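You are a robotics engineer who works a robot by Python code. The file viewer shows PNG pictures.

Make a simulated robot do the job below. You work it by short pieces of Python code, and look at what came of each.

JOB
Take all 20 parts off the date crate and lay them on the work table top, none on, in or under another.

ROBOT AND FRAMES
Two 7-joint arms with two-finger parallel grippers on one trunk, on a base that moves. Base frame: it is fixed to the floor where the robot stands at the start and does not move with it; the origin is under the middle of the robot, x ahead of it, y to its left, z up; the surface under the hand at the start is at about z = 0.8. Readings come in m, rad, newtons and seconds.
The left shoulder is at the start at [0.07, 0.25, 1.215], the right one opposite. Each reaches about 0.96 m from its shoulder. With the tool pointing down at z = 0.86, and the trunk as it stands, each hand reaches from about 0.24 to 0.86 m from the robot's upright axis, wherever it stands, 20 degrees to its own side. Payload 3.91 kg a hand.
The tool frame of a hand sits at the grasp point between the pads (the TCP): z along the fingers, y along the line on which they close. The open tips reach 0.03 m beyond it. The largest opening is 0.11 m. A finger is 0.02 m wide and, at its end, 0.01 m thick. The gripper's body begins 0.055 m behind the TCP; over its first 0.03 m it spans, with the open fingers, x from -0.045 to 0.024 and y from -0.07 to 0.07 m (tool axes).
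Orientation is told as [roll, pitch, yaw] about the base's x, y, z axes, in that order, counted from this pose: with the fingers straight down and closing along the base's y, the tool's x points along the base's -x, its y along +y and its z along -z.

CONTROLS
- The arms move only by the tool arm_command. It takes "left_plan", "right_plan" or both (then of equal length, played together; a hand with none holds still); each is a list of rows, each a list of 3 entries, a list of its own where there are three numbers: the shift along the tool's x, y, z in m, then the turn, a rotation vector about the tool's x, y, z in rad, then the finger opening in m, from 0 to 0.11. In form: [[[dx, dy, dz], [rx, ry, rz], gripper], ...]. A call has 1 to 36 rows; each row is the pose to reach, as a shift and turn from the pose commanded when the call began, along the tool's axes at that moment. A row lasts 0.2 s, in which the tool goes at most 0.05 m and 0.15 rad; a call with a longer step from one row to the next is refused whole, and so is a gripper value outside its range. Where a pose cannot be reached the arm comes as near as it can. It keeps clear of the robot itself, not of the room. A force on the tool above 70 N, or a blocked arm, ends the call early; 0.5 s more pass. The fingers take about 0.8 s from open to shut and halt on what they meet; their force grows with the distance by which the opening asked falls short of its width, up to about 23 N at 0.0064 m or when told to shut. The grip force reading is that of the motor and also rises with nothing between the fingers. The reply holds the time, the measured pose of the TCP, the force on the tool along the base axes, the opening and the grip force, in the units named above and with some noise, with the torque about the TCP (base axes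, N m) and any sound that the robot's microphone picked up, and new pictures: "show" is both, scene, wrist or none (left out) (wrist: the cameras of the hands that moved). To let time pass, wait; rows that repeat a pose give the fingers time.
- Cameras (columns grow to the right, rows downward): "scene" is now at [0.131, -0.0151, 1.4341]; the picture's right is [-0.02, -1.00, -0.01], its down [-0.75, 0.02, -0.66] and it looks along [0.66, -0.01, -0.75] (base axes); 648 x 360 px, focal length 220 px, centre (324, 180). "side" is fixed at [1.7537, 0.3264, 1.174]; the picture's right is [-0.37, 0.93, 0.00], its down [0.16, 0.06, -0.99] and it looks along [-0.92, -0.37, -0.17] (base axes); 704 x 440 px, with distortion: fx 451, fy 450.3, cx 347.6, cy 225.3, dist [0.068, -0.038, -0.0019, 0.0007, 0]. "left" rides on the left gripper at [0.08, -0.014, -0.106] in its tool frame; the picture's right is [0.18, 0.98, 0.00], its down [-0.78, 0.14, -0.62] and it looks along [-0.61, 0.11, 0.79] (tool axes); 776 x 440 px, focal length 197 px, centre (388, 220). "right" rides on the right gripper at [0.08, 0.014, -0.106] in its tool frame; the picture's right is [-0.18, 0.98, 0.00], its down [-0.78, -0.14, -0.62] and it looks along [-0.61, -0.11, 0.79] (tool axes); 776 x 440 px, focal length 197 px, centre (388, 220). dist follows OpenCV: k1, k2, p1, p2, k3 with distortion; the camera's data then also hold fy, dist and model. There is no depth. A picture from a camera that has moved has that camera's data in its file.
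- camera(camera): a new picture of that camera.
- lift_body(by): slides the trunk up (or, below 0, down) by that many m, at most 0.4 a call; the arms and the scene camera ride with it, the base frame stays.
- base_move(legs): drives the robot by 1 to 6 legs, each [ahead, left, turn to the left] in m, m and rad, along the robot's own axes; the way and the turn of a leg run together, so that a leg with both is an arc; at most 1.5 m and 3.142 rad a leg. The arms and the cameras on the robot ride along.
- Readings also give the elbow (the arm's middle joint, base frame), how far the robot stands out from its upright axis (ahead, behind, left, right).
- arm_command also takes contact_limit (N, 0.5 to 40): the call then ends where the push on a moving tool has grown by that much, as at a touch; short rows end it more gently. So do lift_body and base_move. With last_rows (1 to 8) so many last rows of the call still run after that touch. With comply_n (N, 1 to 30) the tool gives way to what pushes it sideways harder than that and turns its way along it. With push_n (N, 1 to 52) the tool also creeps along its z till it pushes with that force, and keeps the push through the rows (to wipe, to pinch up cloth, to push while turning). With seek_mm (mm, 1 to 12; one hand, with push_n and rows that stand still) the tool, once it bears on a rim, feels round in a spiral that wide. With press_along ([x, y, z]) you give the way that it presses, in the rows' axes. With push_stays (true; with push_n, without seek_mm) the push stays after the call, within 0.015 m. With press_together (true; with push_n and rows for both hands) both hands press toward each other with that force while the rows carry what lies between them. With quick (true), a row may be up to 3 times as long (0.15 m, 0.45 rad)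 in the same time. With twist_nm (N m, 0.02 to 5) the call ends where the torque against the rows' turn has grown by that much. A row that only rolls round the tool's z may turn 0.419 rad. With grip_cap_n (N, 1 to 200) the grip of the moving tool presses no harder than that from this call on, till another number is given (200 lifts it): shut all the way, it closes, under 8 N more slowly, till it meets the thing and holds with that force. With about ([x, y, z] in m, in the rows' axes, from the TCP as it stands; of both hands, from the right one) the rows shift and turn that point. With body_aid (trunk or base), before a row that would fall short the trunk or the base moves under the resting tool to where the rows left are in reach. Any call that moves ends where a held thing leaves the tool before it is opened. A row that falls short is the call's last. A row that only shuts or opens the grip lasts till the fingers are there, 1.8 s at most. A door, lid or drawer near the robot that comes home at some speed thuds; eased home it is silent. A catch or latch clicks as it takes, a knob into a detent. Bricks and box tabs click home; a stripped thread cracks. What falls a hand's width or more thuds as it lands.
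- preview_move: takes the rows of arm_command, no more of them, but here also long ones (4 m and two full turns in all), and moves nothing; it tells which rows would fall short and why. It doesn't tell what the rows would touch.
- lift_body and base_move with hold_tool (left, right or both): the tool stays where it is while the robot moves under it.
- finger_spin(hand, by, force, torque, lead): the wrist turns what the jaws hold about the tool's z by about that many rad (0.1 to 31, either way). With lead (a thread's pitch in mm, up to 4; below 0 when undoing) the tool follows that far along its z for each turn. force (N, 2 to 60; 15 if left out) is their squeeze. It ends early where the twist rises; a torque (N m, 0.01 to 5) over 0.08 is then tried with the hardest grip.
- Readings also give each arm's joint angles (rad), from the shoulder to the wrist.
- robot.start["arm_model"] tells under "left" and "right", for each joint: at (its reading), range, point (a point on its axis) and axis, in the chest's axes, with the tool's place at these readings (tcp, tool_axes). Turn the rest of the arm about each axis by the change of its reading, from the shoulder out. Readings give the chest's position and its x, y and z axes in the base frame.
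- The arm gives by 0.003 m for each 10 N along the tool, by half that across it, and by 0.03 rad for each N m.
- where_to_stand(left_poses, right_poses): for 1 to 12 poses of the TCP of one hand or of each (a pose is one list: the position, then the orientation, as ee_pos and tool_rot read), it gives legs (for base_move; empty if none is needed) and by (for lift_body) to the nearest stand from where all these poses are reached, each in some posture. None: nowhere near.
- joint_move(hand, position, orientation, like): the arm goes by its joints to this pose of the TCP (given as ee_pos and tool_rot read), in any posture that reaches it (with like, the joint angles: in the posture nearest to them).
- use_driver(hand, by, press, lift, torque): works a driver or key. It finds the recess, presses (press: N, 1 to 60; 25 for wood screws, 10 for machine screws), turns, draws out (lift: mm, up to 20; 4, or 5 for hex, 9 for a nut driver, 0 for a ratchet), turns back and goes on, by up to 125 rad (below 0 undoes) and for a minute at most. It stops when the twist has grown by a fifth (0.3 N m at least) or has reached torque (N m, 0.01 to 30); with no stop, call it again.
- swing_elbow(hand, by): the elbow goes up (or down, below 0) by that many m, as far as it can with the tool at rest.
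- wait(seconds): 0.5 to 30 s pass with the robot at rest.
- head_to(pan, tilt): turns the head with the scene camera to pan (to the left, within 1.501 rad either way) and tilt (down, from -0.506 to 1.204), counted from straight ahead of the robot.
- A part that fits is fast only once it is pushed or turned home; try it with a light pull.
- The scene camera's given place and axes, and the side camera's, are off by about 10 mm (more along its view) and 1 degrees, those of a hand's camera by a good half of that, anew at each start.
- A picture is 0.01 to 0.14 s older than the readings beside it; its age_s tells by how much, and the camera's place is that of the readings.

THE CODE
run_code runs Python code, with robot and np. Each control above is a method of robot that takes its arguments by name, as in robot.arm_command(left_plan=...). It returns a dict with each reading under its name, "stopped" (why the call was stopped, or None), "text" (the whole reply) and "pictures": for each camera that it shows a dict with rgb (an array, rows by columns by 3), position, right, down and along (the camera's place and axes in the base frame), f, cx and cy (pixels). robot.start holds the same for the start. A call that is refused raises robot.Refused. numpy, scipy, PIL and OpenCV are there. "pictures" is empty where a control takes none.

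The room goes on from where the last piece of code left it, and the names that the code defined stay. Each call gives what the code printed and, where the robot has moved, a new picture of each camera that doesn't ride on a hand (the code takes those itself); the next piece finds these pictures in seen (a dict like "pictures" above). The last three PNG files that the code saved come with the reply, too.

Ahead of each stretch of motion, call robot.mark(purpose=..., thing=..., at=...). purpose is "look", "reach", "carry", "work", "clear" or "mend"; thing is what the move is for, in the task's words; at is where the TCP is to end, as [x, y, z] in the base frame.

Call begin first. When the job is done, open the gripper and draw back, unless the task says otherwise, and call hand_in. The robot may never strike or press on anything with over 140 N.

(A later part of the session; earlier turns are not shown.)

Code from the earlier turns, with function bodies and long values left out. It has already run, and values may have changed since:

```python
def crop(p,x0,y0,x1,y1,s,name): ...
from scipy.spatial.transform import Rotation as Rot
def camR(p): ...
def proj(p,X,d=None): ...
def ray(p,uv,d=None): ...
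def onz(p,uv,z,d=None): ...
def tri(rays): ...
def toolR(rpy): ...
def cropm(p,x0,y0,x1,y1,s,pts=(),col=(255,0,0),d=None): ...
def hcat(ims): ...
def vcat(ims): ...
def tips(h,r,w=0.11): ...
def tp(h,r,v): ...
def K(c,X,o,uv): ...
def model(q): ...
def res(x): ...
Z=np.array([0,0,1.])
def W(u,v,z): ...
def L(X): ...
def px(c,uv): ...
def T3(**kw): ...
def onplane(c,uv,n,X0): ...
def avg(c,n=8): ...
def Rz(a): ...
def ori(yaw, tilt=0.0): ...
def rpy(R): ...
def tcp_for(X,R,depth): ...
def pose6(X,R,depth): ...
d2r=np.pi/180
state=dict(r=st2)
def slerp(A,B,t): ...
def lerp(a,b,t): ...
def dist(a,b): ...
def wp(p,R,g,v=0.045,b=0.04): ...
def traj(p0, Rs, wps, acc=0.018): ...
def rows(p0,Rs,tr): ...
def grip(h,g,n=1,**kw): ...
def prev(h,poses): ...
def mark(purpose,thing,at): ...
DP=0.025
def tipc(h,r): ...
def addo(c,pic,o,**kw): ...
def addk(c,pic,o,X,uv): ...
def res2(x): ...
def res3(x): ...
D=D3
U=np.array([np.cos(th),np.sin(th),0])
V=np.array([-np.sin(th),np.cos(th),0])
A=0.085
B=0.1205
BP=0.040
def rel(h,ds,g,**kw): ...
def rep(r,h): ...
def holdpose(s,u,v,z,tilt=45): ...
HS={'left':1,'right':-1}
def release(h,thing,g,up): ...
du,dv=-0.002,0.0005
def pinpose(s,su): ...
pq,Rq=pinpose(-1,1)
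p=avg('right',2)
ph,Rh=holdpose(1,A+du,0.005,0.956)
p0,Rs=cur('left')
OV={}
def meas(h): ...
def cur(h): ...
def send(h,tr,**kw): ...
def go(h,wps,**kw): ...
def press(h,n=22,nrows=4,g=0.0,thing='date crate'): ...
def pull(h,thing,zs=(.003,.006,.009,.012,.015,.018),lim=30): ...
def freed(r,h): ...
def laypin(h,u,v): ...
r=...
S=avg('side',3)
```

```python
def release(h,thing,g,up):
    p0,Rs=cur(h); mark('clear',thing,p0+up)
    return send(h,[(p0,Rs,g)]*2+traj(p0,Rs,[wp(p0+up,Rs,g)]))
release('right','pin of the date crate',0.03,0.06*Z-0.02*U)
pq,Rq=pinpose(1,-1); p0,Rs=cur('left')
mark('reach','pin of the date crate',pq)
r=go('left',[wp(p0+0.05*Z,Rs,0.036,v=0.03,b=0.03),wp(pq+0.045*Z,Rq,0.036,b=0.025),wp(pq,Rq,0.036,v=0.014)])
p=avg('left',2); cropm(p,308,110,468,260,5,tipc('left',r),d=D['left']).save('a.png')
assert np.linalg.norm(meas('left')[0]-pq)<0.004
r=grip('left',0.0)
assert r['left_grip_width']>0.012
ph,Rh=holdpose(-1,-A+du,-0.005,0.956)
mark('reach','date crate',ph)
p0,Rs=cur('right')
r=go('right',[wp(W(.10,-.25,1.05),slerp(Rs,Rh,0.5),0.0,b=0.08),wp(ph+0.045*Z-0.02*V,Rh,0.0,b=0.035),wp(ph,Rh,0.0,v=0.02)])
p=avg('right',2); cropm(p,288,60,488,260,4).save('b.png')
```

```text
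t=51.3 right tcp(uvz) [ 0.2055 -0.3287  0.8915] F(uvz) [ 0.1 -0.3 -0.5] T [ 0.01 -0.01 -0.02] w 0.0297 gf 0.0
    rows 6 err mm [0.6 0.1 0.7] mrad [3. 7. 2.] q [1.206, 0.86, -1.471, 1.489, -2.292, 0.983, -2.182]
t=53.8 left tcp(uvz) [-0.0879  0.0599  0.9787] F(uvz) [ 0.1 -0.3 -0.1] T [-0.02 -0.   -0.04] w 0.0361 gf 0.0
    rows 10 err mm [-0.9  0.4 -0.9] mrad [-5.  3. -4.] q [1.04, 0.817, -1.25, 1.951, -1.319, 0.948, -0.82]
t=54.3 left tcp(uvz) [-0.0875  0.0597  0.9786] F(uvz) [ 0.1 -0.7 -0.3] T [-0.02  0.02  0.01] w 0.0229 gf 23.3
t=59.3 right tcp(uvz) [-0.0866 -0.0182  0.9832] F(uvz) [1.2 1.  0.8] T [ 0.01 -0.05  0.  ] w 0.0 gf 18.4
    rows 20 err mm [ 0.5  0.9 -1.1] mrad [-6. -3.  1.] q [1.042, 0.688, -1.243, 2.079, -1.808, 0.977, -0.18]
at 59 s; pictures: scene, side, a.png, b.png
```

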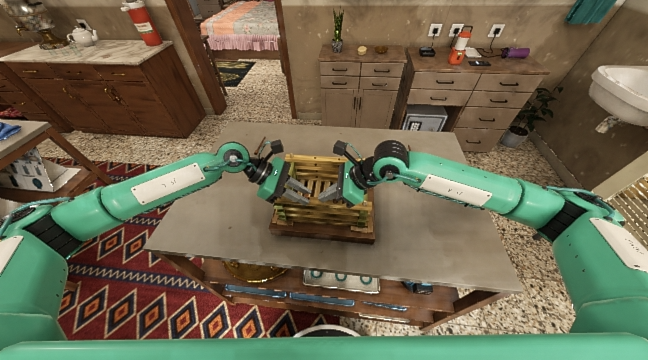

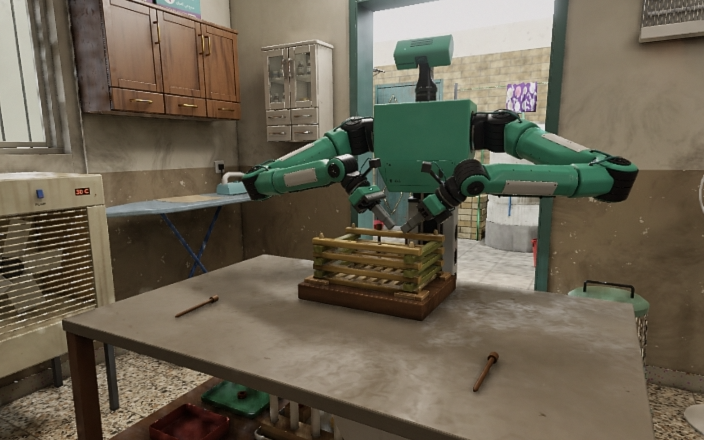

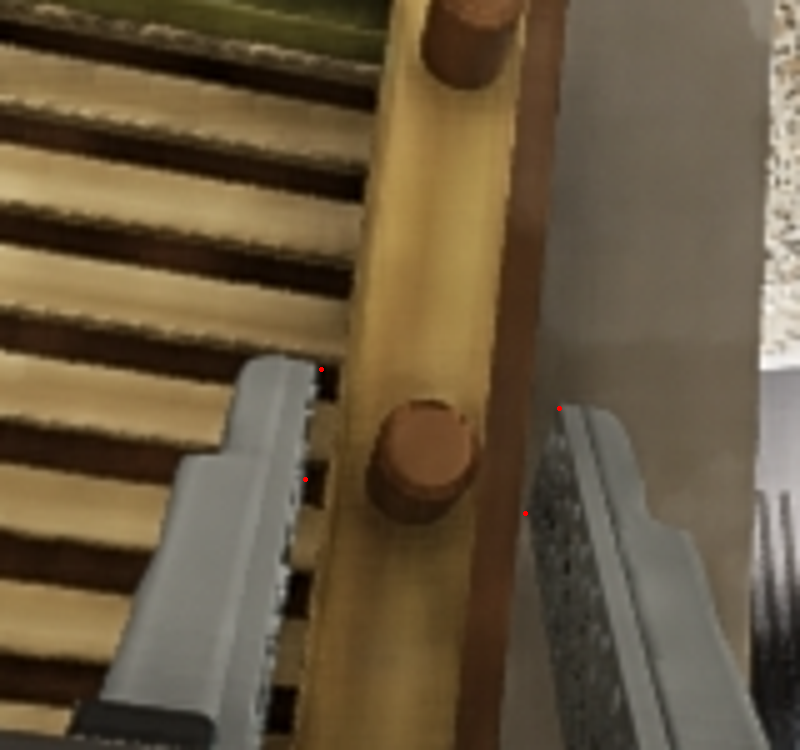

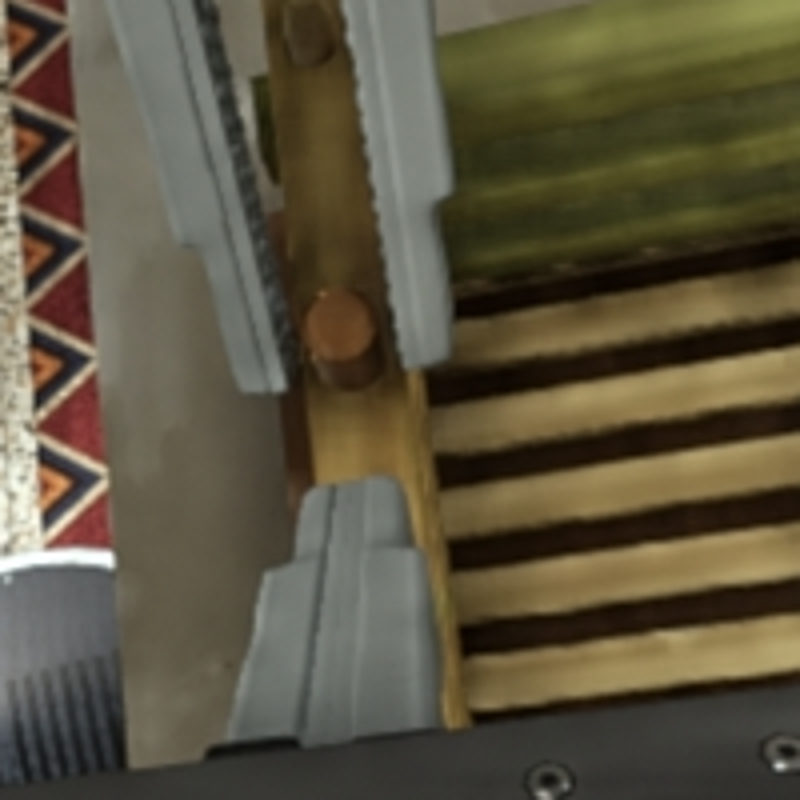

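```python
p0,Rs=cur('left'); mark('mend','pin of the date crate',p0+0.0025*Z)
r=send('left',[(p0,Rs,0.03),(p0+0.0025*Z+0.0006*U,Rs,0.03),(p0+0.0025*Z+0.0006*U,Rs,0.03)])
r=grip('left',0.0)
def pinpose(s,su): 
    R=ori(s*np.pi/2,50*d2r); return tcp_for(W(su*A+du,s*BP+dv,.9653),R,DP),R
assert 0.012<r['left_grip_width']<0.017
r=press('right')
assert r['right_ft_force'][2]>15
r=pull('left','pin of the date crate')
if freed(r,'left'):
    r=laypin('left',.24,.25)
S=avg('side',3); cropm(S,280,180,600,420,4).save('b.png')
```

```text
t=60.3 left tcp(uvz) [-0.0869  0.06    0.9805] F(uvz) [0.9 0.4 0.2] T [ 0.01  0.01 -0.06] w 0.0298 gf 0.0
    rows 3 err mm [ 0.2  0.2 -0.4] mrad [ 0.  1. -2.] q [1.047, 0.817, -1.246, 1.955, -1.319, 0.953, -0.813]
t=60.9 left tcp(uvz) [-0.0864  0.0594  0.981 ] F(uvz) [-1.5 -0.7  1.5] T [0.06 0.16 0.02] w 0.0148 gf 22.9
t=61.9 right tcp(uvz) [-0.0876 -0.0206  0.9799] F(uvz) [-0.4  0.  21.2] T [ 0.34 -0.02 -0.01] w 0.0 gf 17.9
t=64.2 left tcp(uvz) [-0.088   0.0589  0.9992] F(uvz) [-0.3  1.2 -0.3] T [ 0.01  0.   -0.01] w 0.0148 gf 23.4
    ['heard: pop']
t=70.5 left tcp(uvz) [0.2264 0.2519 0.8304] F(uvz) [-1.7  0.4  1.2] T [ 0.02 -0.1   0.04] w 0.0148 gf 22.7
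    rows 26 err mm [ 1.   1.8 -0.9] mrad [ 2. -0.  4.] q [1.206, 0.442, -1.543, 0.979, -2.129, 0.749, -2.51]
at 71 s; pictures: scene, side, b.png
```

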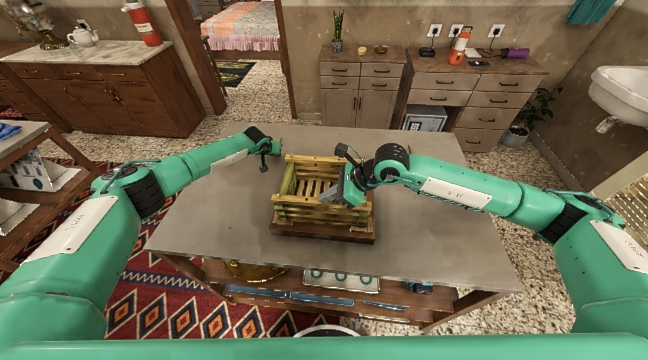

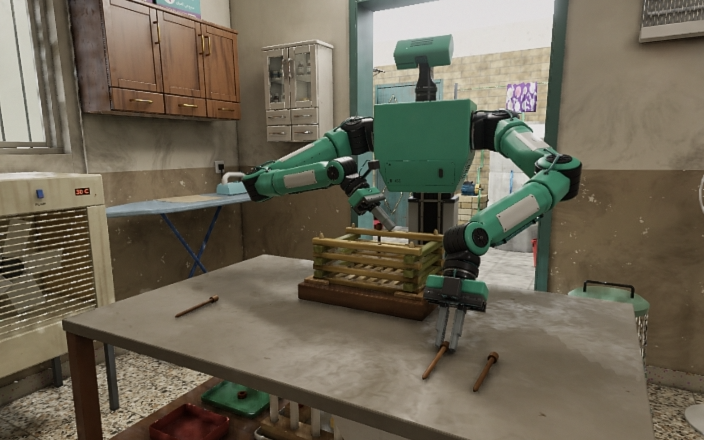

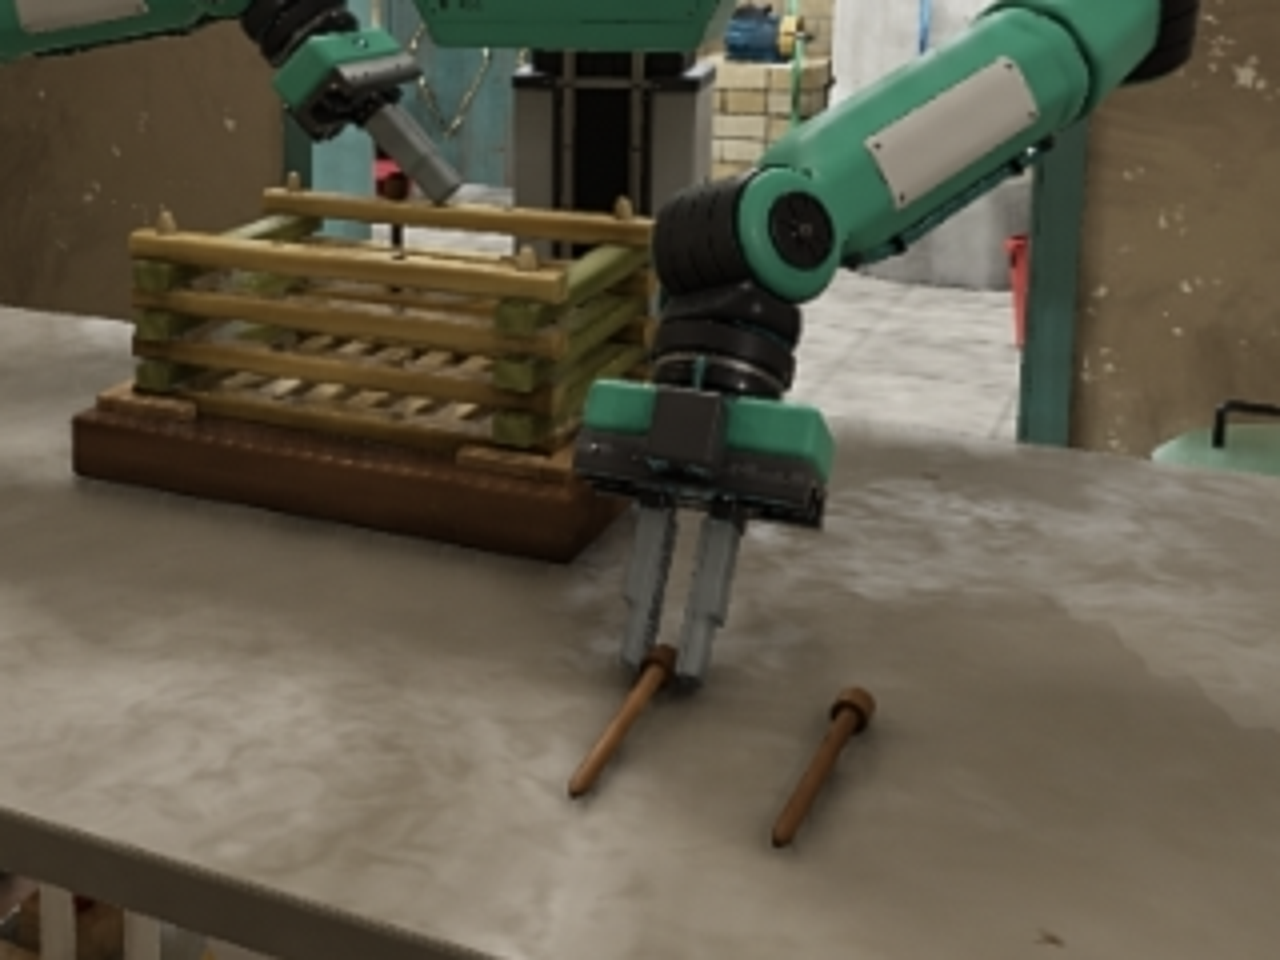

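```python
release('left','pin of the date crate',0.03,0.06*Z-0.02*U)
pq,Rq=pinpose(-1,-1); p0,Rs=cur('right')
mark('reach','pin of the date crate',pq)
r=go('right',[wp(p0+0.033*Z-0.004*V,Rs,0.036,v=0.014,b=0.012),wp(pq+0.016*Z,Rq,0.036,v=0.014,b=0.012),wp(pq,Rq,0.036,v=0.012)])
p=avg('right',2); cropm(p,308,110,468,260,5,tipc('right',r),d=D['right']).save('a.png')
assert np.linalg.norm(meas('right')[0]-pq)<0.003
r=grip('right',0.0)
assert 0.012<r['right_grip_width']<0.017
ph,Rh=holdpose(1,-A+du,0.005,0.956)
mark('reach','date crate',ph)
p0,Rs=cur('left')
r=go('left',[wp(W(.10,.22,1.05),slerp(Rs,Rh,0.5),0.0,b=0.08),wp(ph+0.045*Z+0.02*V,Rh,0.0,b=0.035),wp(ph,Rh,0.0,v=0.02)])
assert np.linalg.norm(meas('left')[0]-ph)<0.004
r=press('left')
assert r['left_ft_force'][2]>15
r=pull('right','pin of the date crate')
if freed(r,'right'):
    r=laypin('right',.24,-.25)
    release('right','pin of the date crate',0.03,0.06*Z-0.02*U)
S=avg('side',3); cropm(S,150,150,470,340,4).save('b.png')
p=avg('left',3); cropm(p,150,0,600,280,3).save('c.png')
```

```text
t=72.4 left tcp(uvz) [0.2067 0.2522 0.8879] F(uvz) [-0.2 -0.   0.2] T [-0.01 -0.02  0.03] w 0.0298 gf 0.0
    rows 6 err mm [ 0.3  0.3 -2.5] mrad [3. 7. 2.] q [1.274, 0.543, -1.538, 1.185, -2.142, 0.866, -2.433]
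t=74.1 right tcp(uvz) [-0.0883 -0.0607  0.9824] F(uvz) [-0.2 -0.3 -0.1] T [-0.02 -0.03 -0.03] w 0.0358 gf 0.2
    rows 7 err mm [-1.5 -1.8  1. ] mrad [ 7.  0. -2.] q [0.955, 0.822, -1.185, 2.124, -1.716, 0.866, -0.319]
t=74.9 right tcp(uvz) [-0.0881 -0.0609  0.9824] F(uvz) [ 0.5 -0.1  0.6] T [ 0.02 -0.02 -0.04] w 0.0148 gf 22.2
t=79.9 left tcp(uvz) [-0.0873  0.0207  0.9853] F(uvz) [-0.5  0.2 -0.3] T [0.02 0.   0.04] w 0.0 gf 18.3
    rows 19 err mm [-0.1  1.6  1. ] mrad [ 0. -9. -4.] q [1.096, 0.716, -1.276, 1.972, -1.477, 1.002, -0.63]
t=80.9 left tcp(uvz) [-0.0876  0.0213  0.9803] F(uvz) [-0.4 -0.7 20.8] T [-0.27  0.03  0.01] w 0.0 gf 18.2
t=83.0 right tcp(uvz) [-0.0894 -0.0615  1.0001] F(uvz) [ 0.2  0.5 -0.5] T [ 0.   -0.03  0.01] w 0.0148 gf 23.1
    ['heard: pop']
t=88.6 right tcp(uvz) [ 0.2261 -0.2483  0.8318] F(uvz) [0.9 0.1 4.9] T [-0.01 -0.11 -0.02] w 0.0148 gf 23.1
    rows 26 err mm [0.6 1.6 0.5] mrad [ 5. -5. -1.] q [1.166, 0.651, -1.525, 1.312, -2.389, 0.935, -2.068]
t=90.8 right tcp(uvz) [ 0.206  -0.2492  0.8879] F(uvz) [-0.   0.2  0.5] T [0. 0. 0.] w 0.0301 gf 0.0
    rows 6 err mm [-0.2 -0.8 -3.9] mrad [-0.  4.  1.] q [1.23, 0.723, -1.506, 1.475, -2.353, 1.051, -2.053]
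at 91 s; pictures: scene, side, a.png, b.png, c.png
```

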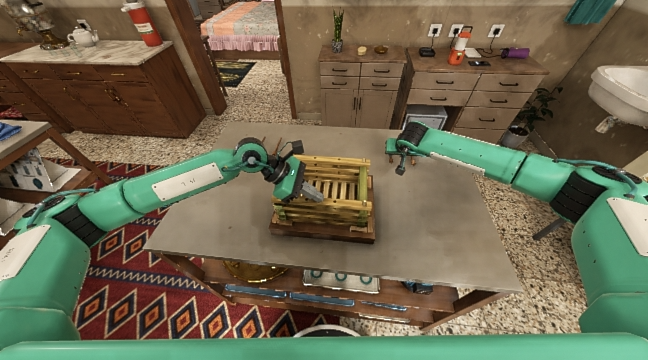

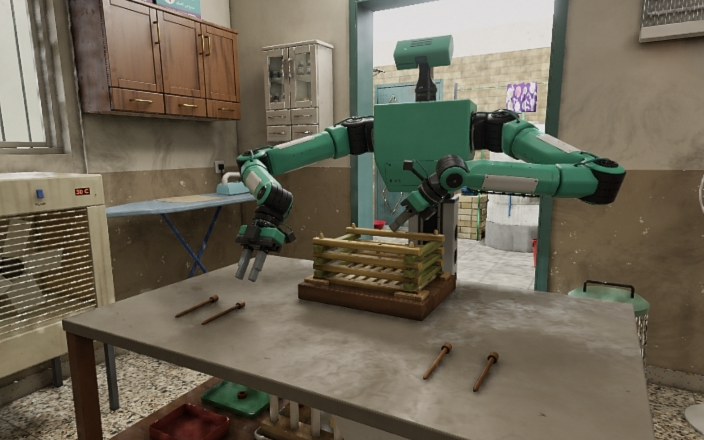

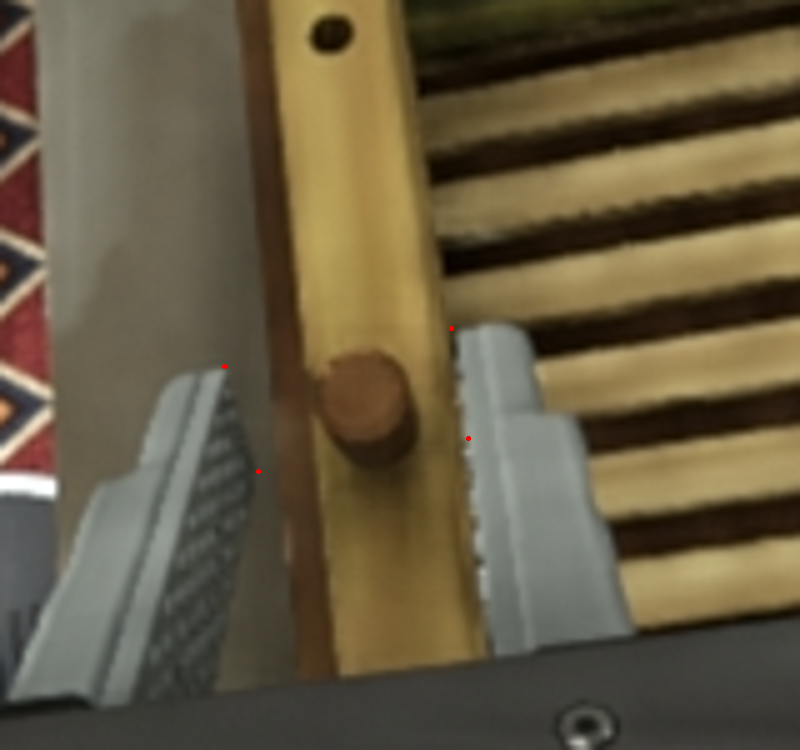

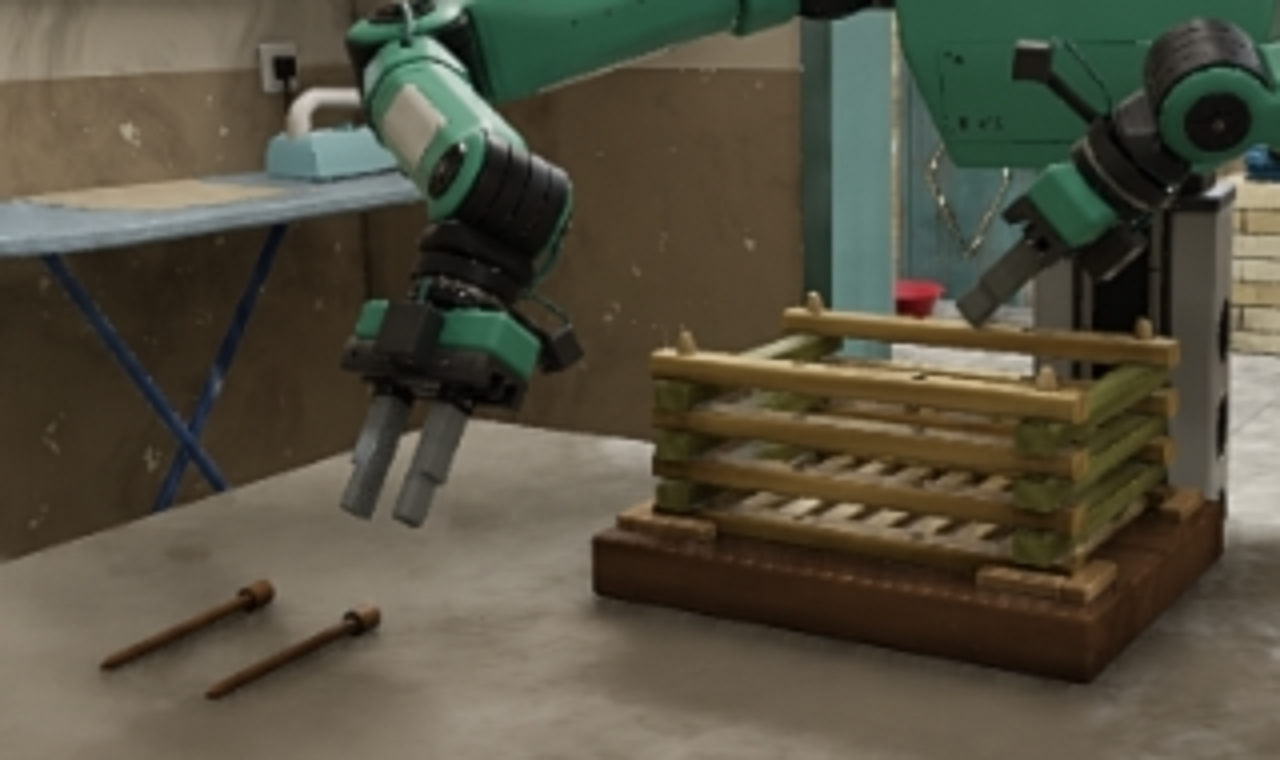

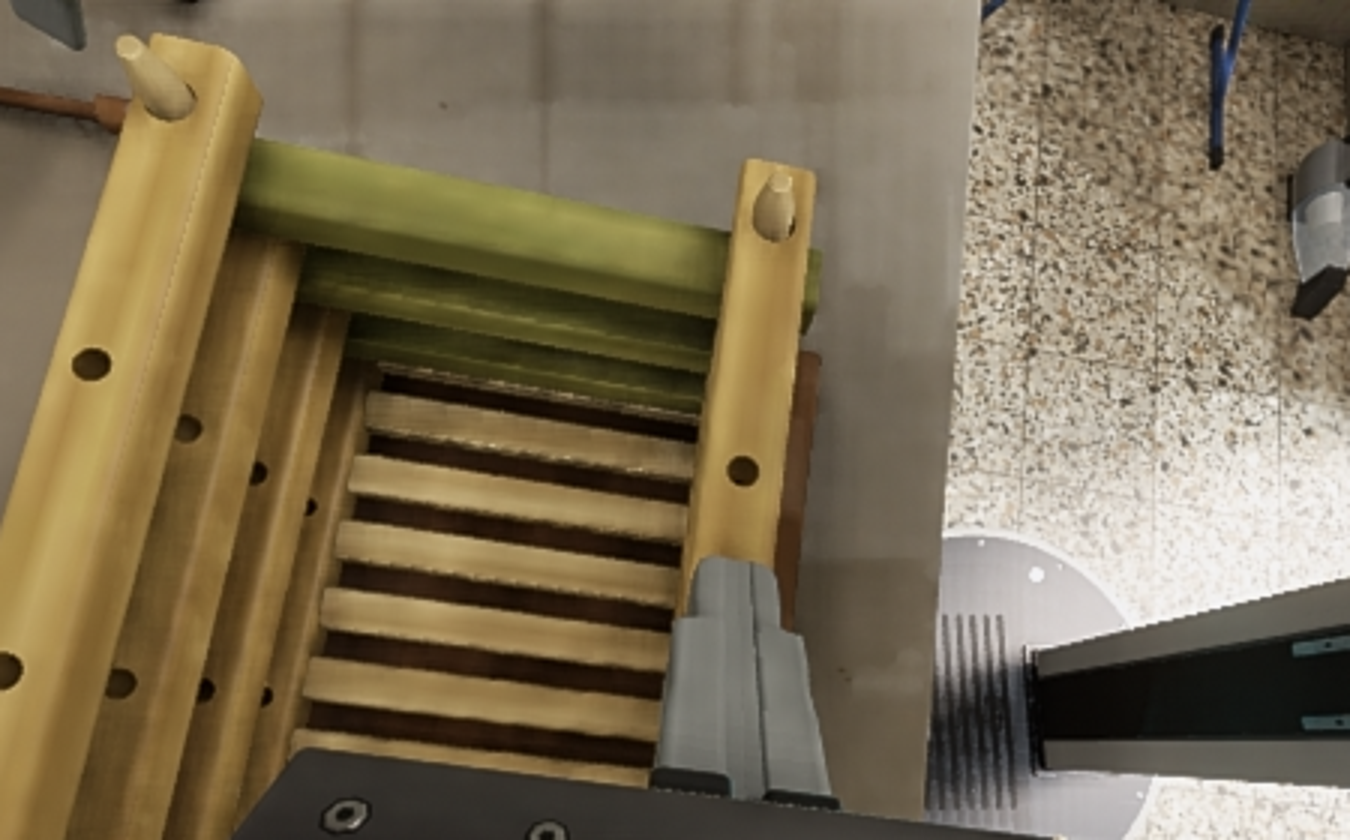

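```python
du,dv=-0.0028,0.0
def zb(k): return 0.8395+0.016*k
def longpose(h,su,k): return W(su*A+du,dv,zb(k)+0.033),ori(HS[h]*np.pi/2)
def shortpose(h,k): return W(du,HS[h]*B+dv,zb(k)+0.033),ori(0)
pq,Rq=longpose('left',-1,6); p0,Rs=cur('left')
mark('reach','long rail of the date crate',pq)
r=go('left',[wp(p0+0.03*Z,slerp(Rs,Rq,0.08),0.042,v=0.025,b=0.015),wp(pq+0.025*Z,Rq,0.042,b=0.015),wp(pq,Rq,0.042,v=0.014)])
p=avg('left',2); cropm(p,288,0,488,260,4,tipc('left',r),d=D['left']).save('a.png')
assert np.linalg.norm(meas('left')[0]-pq)<0.004
r=grip('left',0.0)
assert 0.02<r['left_grip_width']<0.026
r=pull('left','long rail of the date crate',zs=(.002,.004,.006,.008),lim=4)
S=avg('side',3); cropm(S,290,170,470,330,6).save('b.png')
```

```text
t=93.5 left tcp(uvz) [-0.0892  0.0002  0.9685] F(uvz) [-0.7 -0.8  0.3] T [ 0.01  0.   -0.01] w 0.0419 gf 0.0
    rows 11 err mm [-1.3  0.3  0. ] mrad [-2.  8.  3.] q [1.414, 0.379, -1.564, 1.883, -1.714, 1.559, -0.195]
t=94.3 left tcp(uvz) [-0.0875  0.0011  0.9683] F(uvz) [2.5 0.8 1.5] T [ 0.01 -0.03  0.01] w 0.0231 gf 22.6
t=95.4 left tcp(uvz) [-0.0881 -0.0006  0.9753] F(uvz) [-0.   0.3 -1.3] T [-0.02 -0.02 -0.05] w 0.0231 gf 23.2
at 95 s; pictures: scene, side, a.png, b.png
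```

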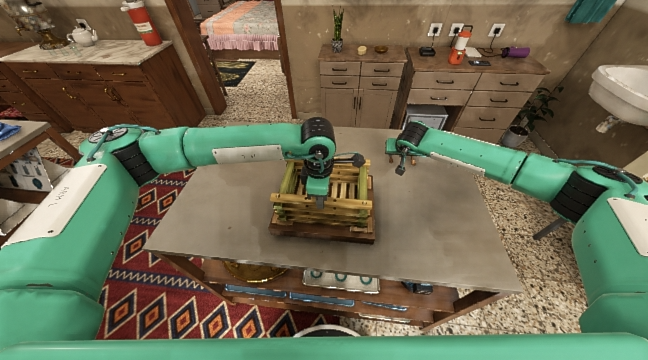

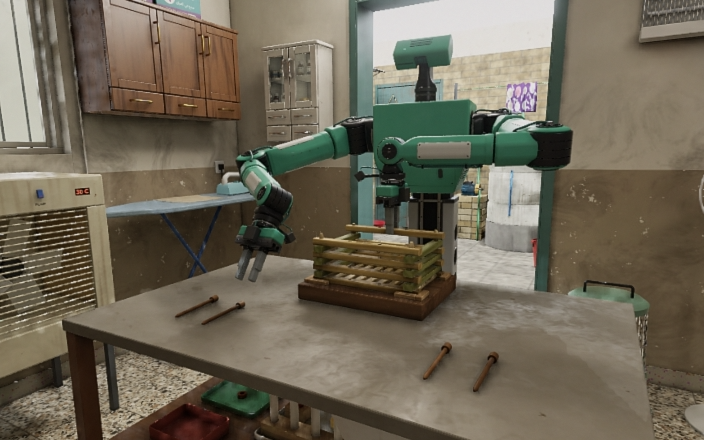

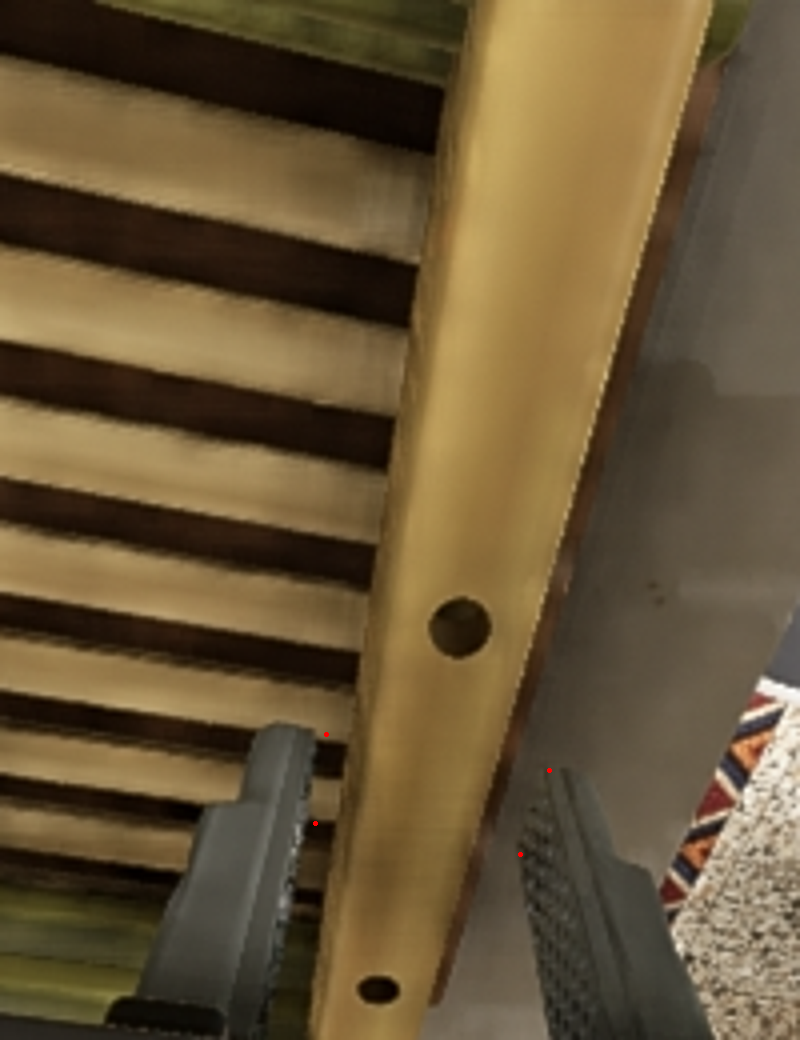

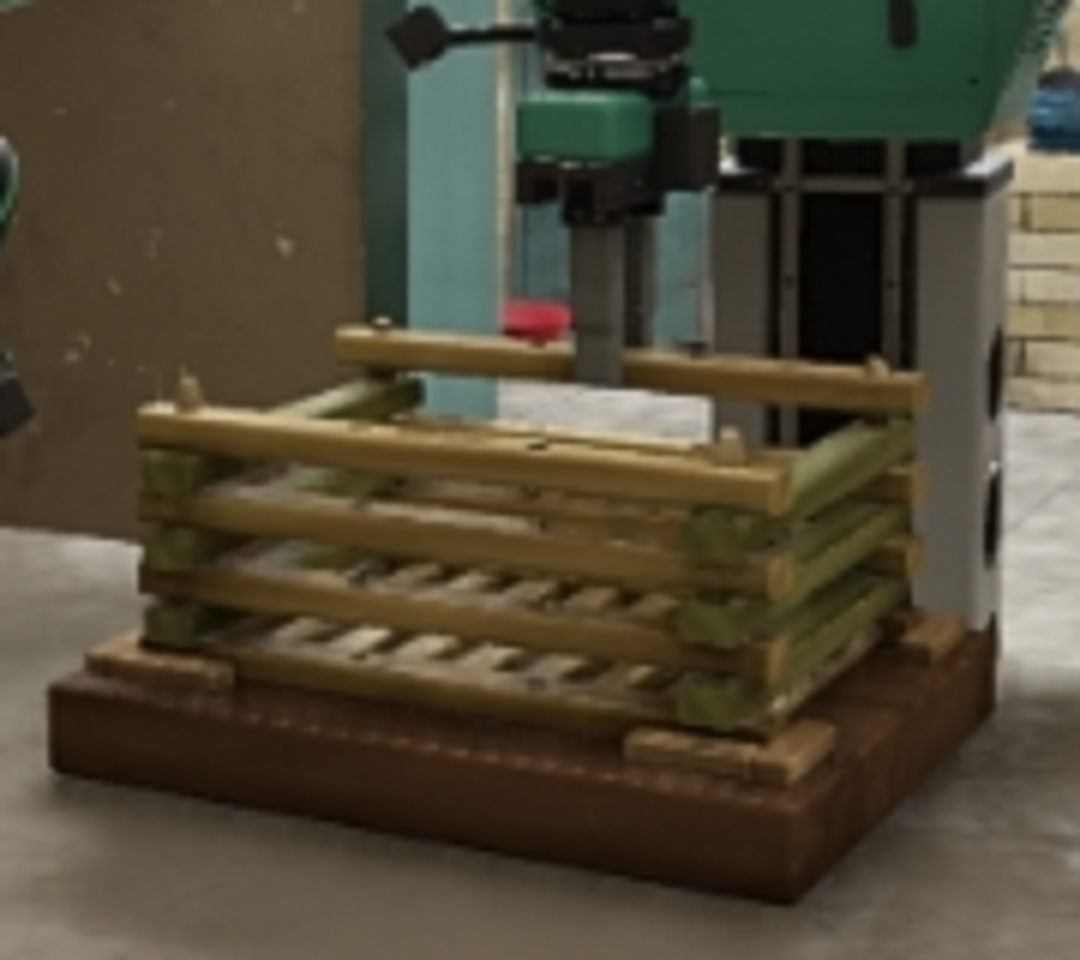

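```python
ZT=1.025
def carry(h,thing,u,v,R,vl=0.02):
    p0,Rs=cur(h); pe=W(u,v,0.8325); mark('carry',thing,pe)
    return go(h,[wp(np.r_[p0[:2],ZT],Rs,0.0,v=vl,b=0.02),wp(W(u,v,ZT),R,0.0,b=0.05),wp(pe+0.015*Z,R,0.0,v=0.04,b=0.005),wp(pe,R,0.0,v=0.007)])
LR='long rail of the date crate'; SR='short rail of the date crate'
r=carry('left',LR,-0.06,0.36,ori(np.pi/2))
S=avg('side',3); cropm(S,380,180,660,400,4).save('b.png')
```

```text
t=100.0 left tcp(uvz) [-0.0598  0.3596  0.8325] F(uvz) [0.5 1.4 2.3] T [-0.03  0.03 -0.02] w 0.0231 gf 23.0
    rows 19 err mm [ 0.1 -0.4  0. ] mrad [-0.  5.  4.] q [1.185, 1.0, -1.581, 1.672, -1.806, 1.264, -0.993]
at 100 s; pictures: scene, side, b.png
```

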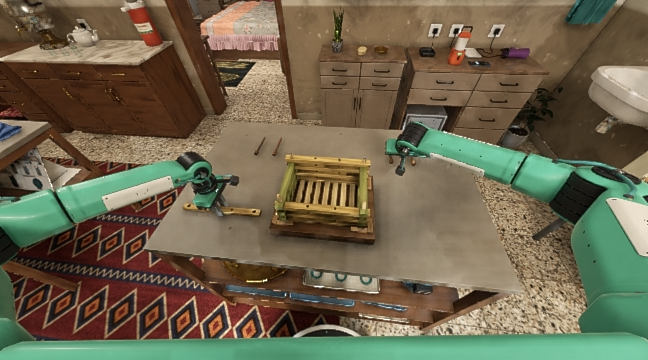

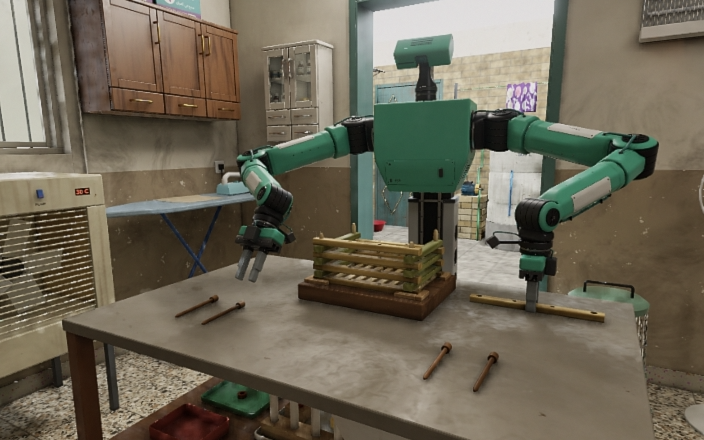

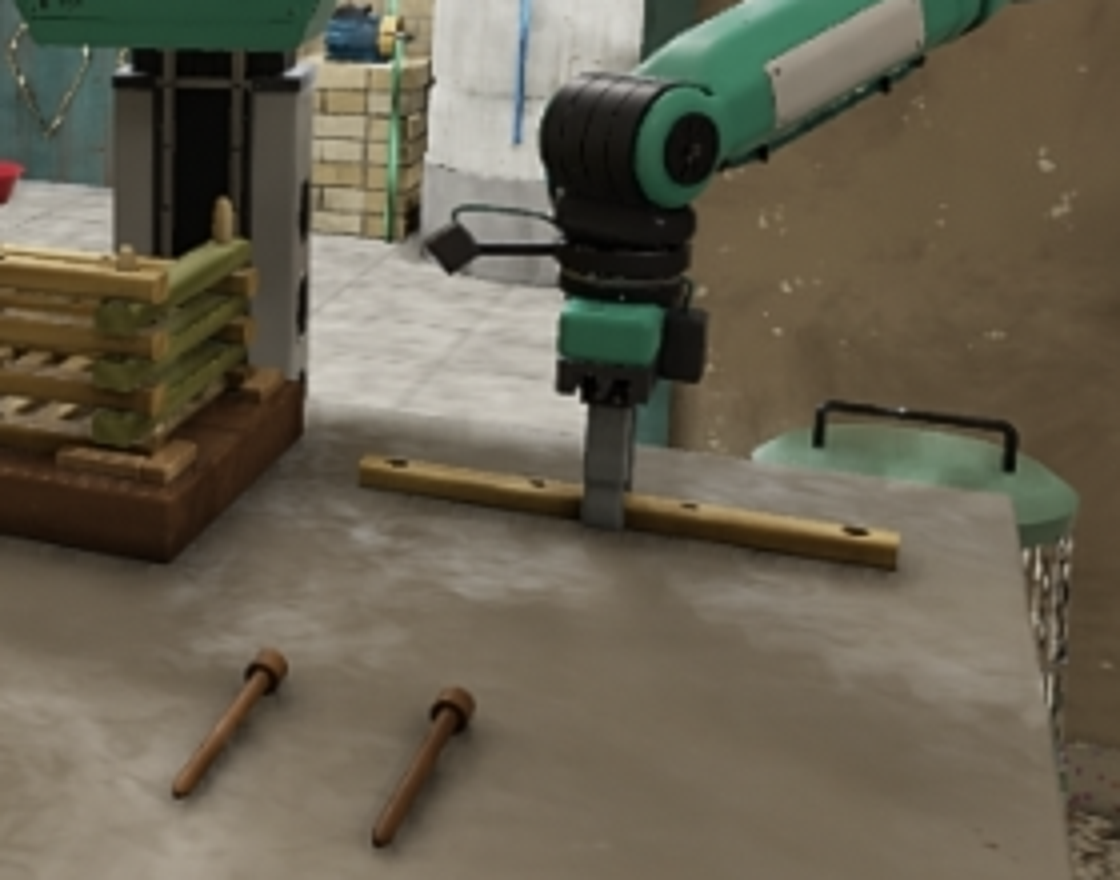

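```python
print('camera box corner in tool axes:',(lambda X: meas('left')[1].T@(X-meas('left')[0]))((lambda o,v,X0:o+v*((X0-o)@U)/(v@U))(*ray(S,(380+452/4,180+273/4),D['side']),tp('left',state['r'],[.08,-.014,-.106]))))
release('left',LR,0.036,0.05*Z)
def reach(h,thing,pq,Rq,via=None,g=0.042):
    p0,Rs=cur(h); mark('reach',thing,pq); s=HS[h]
    a=L(p0); q=L(pq)
    w1=W(a[0]*0.6+q[0]*0.4,s*max(0.23,abs(a[1])*0.6+abs(q[1])*0.4),1.03)
    r=go(h,[wp(w1,slerp(Rs,Rq,0.55),g,b=0.08),wp(np.r_[pq[:2],1.025],Rq,g,b=0.025),wp(pq+0.02*Z,Rq,g,v=0.035,b=0.005),wp(pq,Rq,g,v=0.014)])
    assert r['stopped'] is None and np.linalg.norm(meas(h)[0]-pq)<0.004
    return r
def take(h,thing):
    r=grip(h,0.0)
    assert 0.02<r[h+'_grip_width']<0.026
    return r
pq,Rq=longpose('right',1,6)
r=reach('right',LR,pq,Rq)
p=avg('right',2); cropm(p,288,0,488,260,3,tipc('right',r),d=D['right']).save('a.png')
r=take('right',LR)
r=pull('right',LR,zs=(.002,.004,.006,.008),lim=4)
assert freed(r,'right')
r=carry('right',LR,-0.06,-0.36,ori(-np.pi/2))
release('right',LR,0.036,0.05*Z)
S=avg('side',3); cropm(S,150,150,470,340,4).save('b.png')
```

```text
camera box corner in tool axes: [ 0.0883 -0.014  -0.1046]
t=102.3 left tcp(uvz) [-0.0592  0.3594  0.8814] F(uvz) [ 1.2 -0.5  0.1] T [0. 0. 0.] w 0.036 gf 0.0
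    rows 6 err mm [ 0.6 -0.3 -1.1] mrad [  3.  -1. -10.] q [1.278, 1.038, -1.58, 1.738, -1.754, 1.342, -0.986]
t=106.8 right tcp(uvz) [0.0806 0.0026 0.9675] F(uvz) [ 0.3 -0.2  0. ] T [ 0.   -0.01  0.01] w 0.0418 gf 0.1
    rows 19 err mm [-1.3  2.8 -1. ] mrad [-11.   3.   1.] q [1.321, 0.218, -1.347, 1.297, -1.854, 1.681, -0.403]
t=108.0 right tcp(uvz) [0.0807 0.0028 0.9676] F(uvz) [ 0.6  1.  -0.2] T [ 0.   -0.01  0.01] w 0.0231 gf 22.9
t=109.2 right tcp(uvz) [0.0815 0.0018 0.9755] F(uvz) [ 1.8 -0.5 -0.8] T [-0.02  0.04 -0.02] w 0.0231 gf 22.9
t=113.5 right tcp(uvz) [-0.0614 -0.3591  0.8327] F(uvz) [-0.3 -0.6 -0.1] T [ 0.   -0.01  0.01] w 0.0231 gf 22.9
    rows 19 err mm [-1.3  1.1  0.2] mrad [2. 4. 1.] q [0.934, 1.15, -1.351, 1.983, -1.953, 1.353, -0.593]
t=115.3 right tcp(uvz) [-0.062  -0.3595  0.8842] F(uvz) [0.2 0.  0.1] T [0.01 0.01 0.  ] w 0.0362 gf 0.1
    rows 6 err mm [-0.6 -0.3  1.5] mrad [ 2. -2. -0.] q [0.995, 1.185, -1.299, 2.046, -1.88, 1.442, -0.588]
at 115 s; pictures: scene, side, a.png, b.png
```

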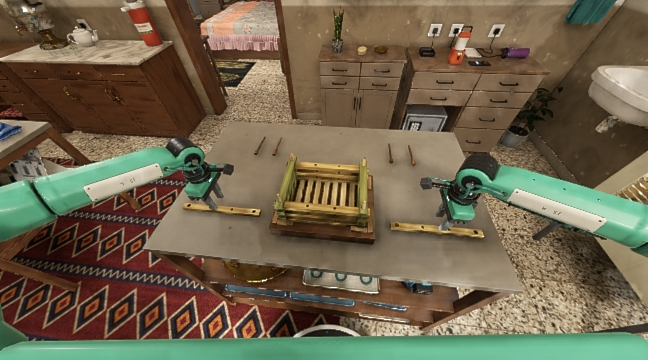

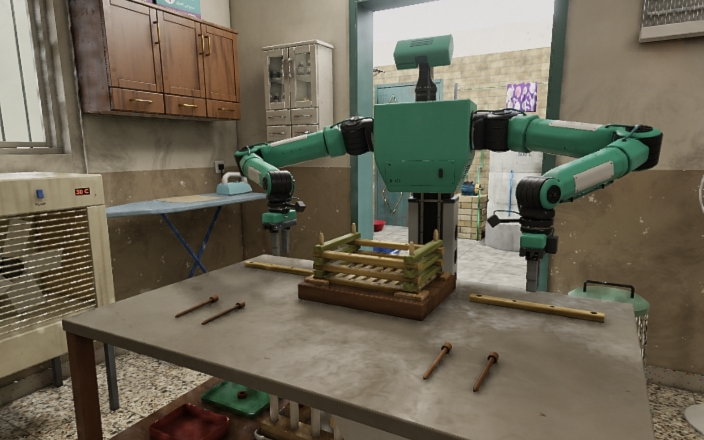

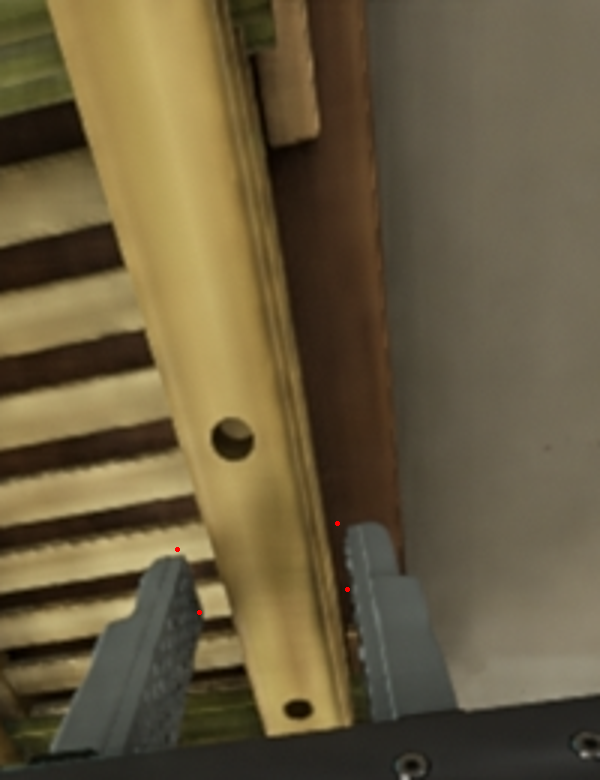

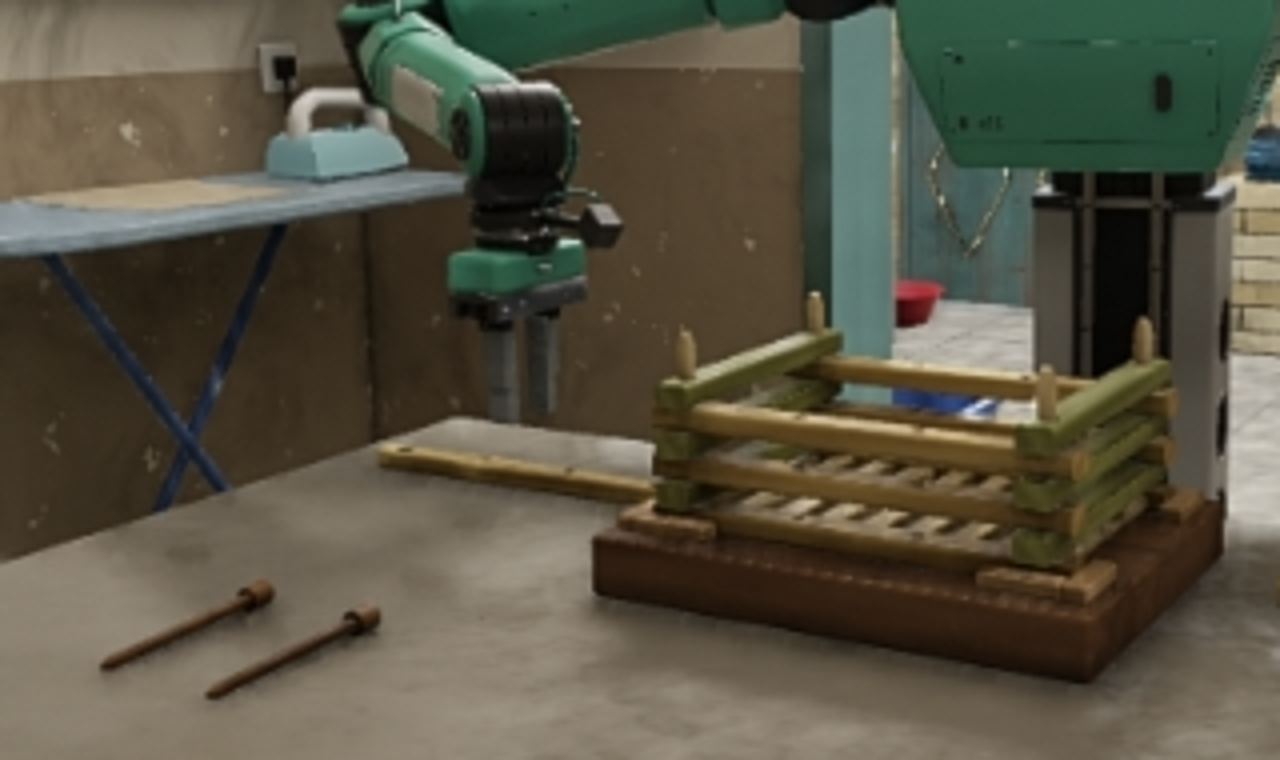

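```python
def slide(h,thing,ztop=1.002,lim=3.5):
    p0,Rs=cur(h); pe=np.r_[p0[:2],ztop]; mark('work',thing,pe)
    n=max(2,int(np.ceil((ztop-p0[2])/0.005)))
    return send(h,[(p0+(pe-p0)*(i+1)/n,Rs,0.0) for i in range(n)],contact_limit=lim)
def rail(h,kind,k,u,v,su=None):
    thing=LR if kind=='long' else SR
    pq,Rq=longpose(h,su,k) if kind=='long' else shortpose(h,k)
    reach(h,thing,pq,Rq)
    take(h,thing)
    r=slide(h,thing)
    assert freed(r,h),'not free'
    carry(h,thing,u,v,Rq,vl=0.03)
    assert abs(state['r'][h+'_ft_force'][2])<8
    release(h,thing,0.036,0.05*Z)
rail('right','short',5,0.09,-0.34)
S=avg('side',3); cropm(S,150,150,470,340,4).save('b.png')
```

```text
t=119.4 right tcp(uvz) [-0.0003 -0.1204  0.9507] F(uvz) [ 0.4 -0.2  0.8] T [-0.02 -0.01  0.01] w 0.0422 gf 0.0
    rows 18 err mm [ 2.5 -0.2 -1.8] mrad [-3.  0. -2.] q [1.258, 0.585, -1.374, 1.794, -1.817, 1.662, -1.834]
t=119.9 right tcp(uvz) [-0.0007 -0.1201  0.9511] F(uvz) [1.3 0.3 0.3] T [0.04 0.04 0.01] w 0.023 gf 22.8
t=122.5 right tcp(uvz) [-0.0021 -0.1205  1.0026] F(uvz) [-0.2 -0.3  0. ] T [-0.    0.03  0.01] w 0.023 gf 23.6
    rows 11 err mm [-1.5 -0.2  0.6] mrad [ 2. -2. -0.] q [1.326, 0.583, -1.33, 1.813, -1.744, 1.731, -1.817]
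t=125.8 right tcp(uvz) [ 0.09   -0.3398  0.8323] F(uvz) [-0.4  0.2 -1.1] T [-0.02  0.04  0.04] w 0.023 gf 23.0
    rows 15 err mm [ 0.1  0.2 -0.2] mrad [-3. -1. -0.] q [1.105, 0.874, -1.382, 1.492, -1.859, 1.389, -2.391]
t=127.6 right tcp(uvz) [ 0.091  -0.3414  0.881 ] F(uvz) [-0.2 -0.   0.2] T [-0.02 -0.02  0.01] w 0.0361 gf 0.1
    rows 6 err mm [ 0.8 -1.7 -1.3] mrad [-0. -2.  0.] q [1.166, 0.906, -1.354, 1.552, -1.822, 1.47, -2.377]
at 128 s; pictures: scene, side, b.png
```

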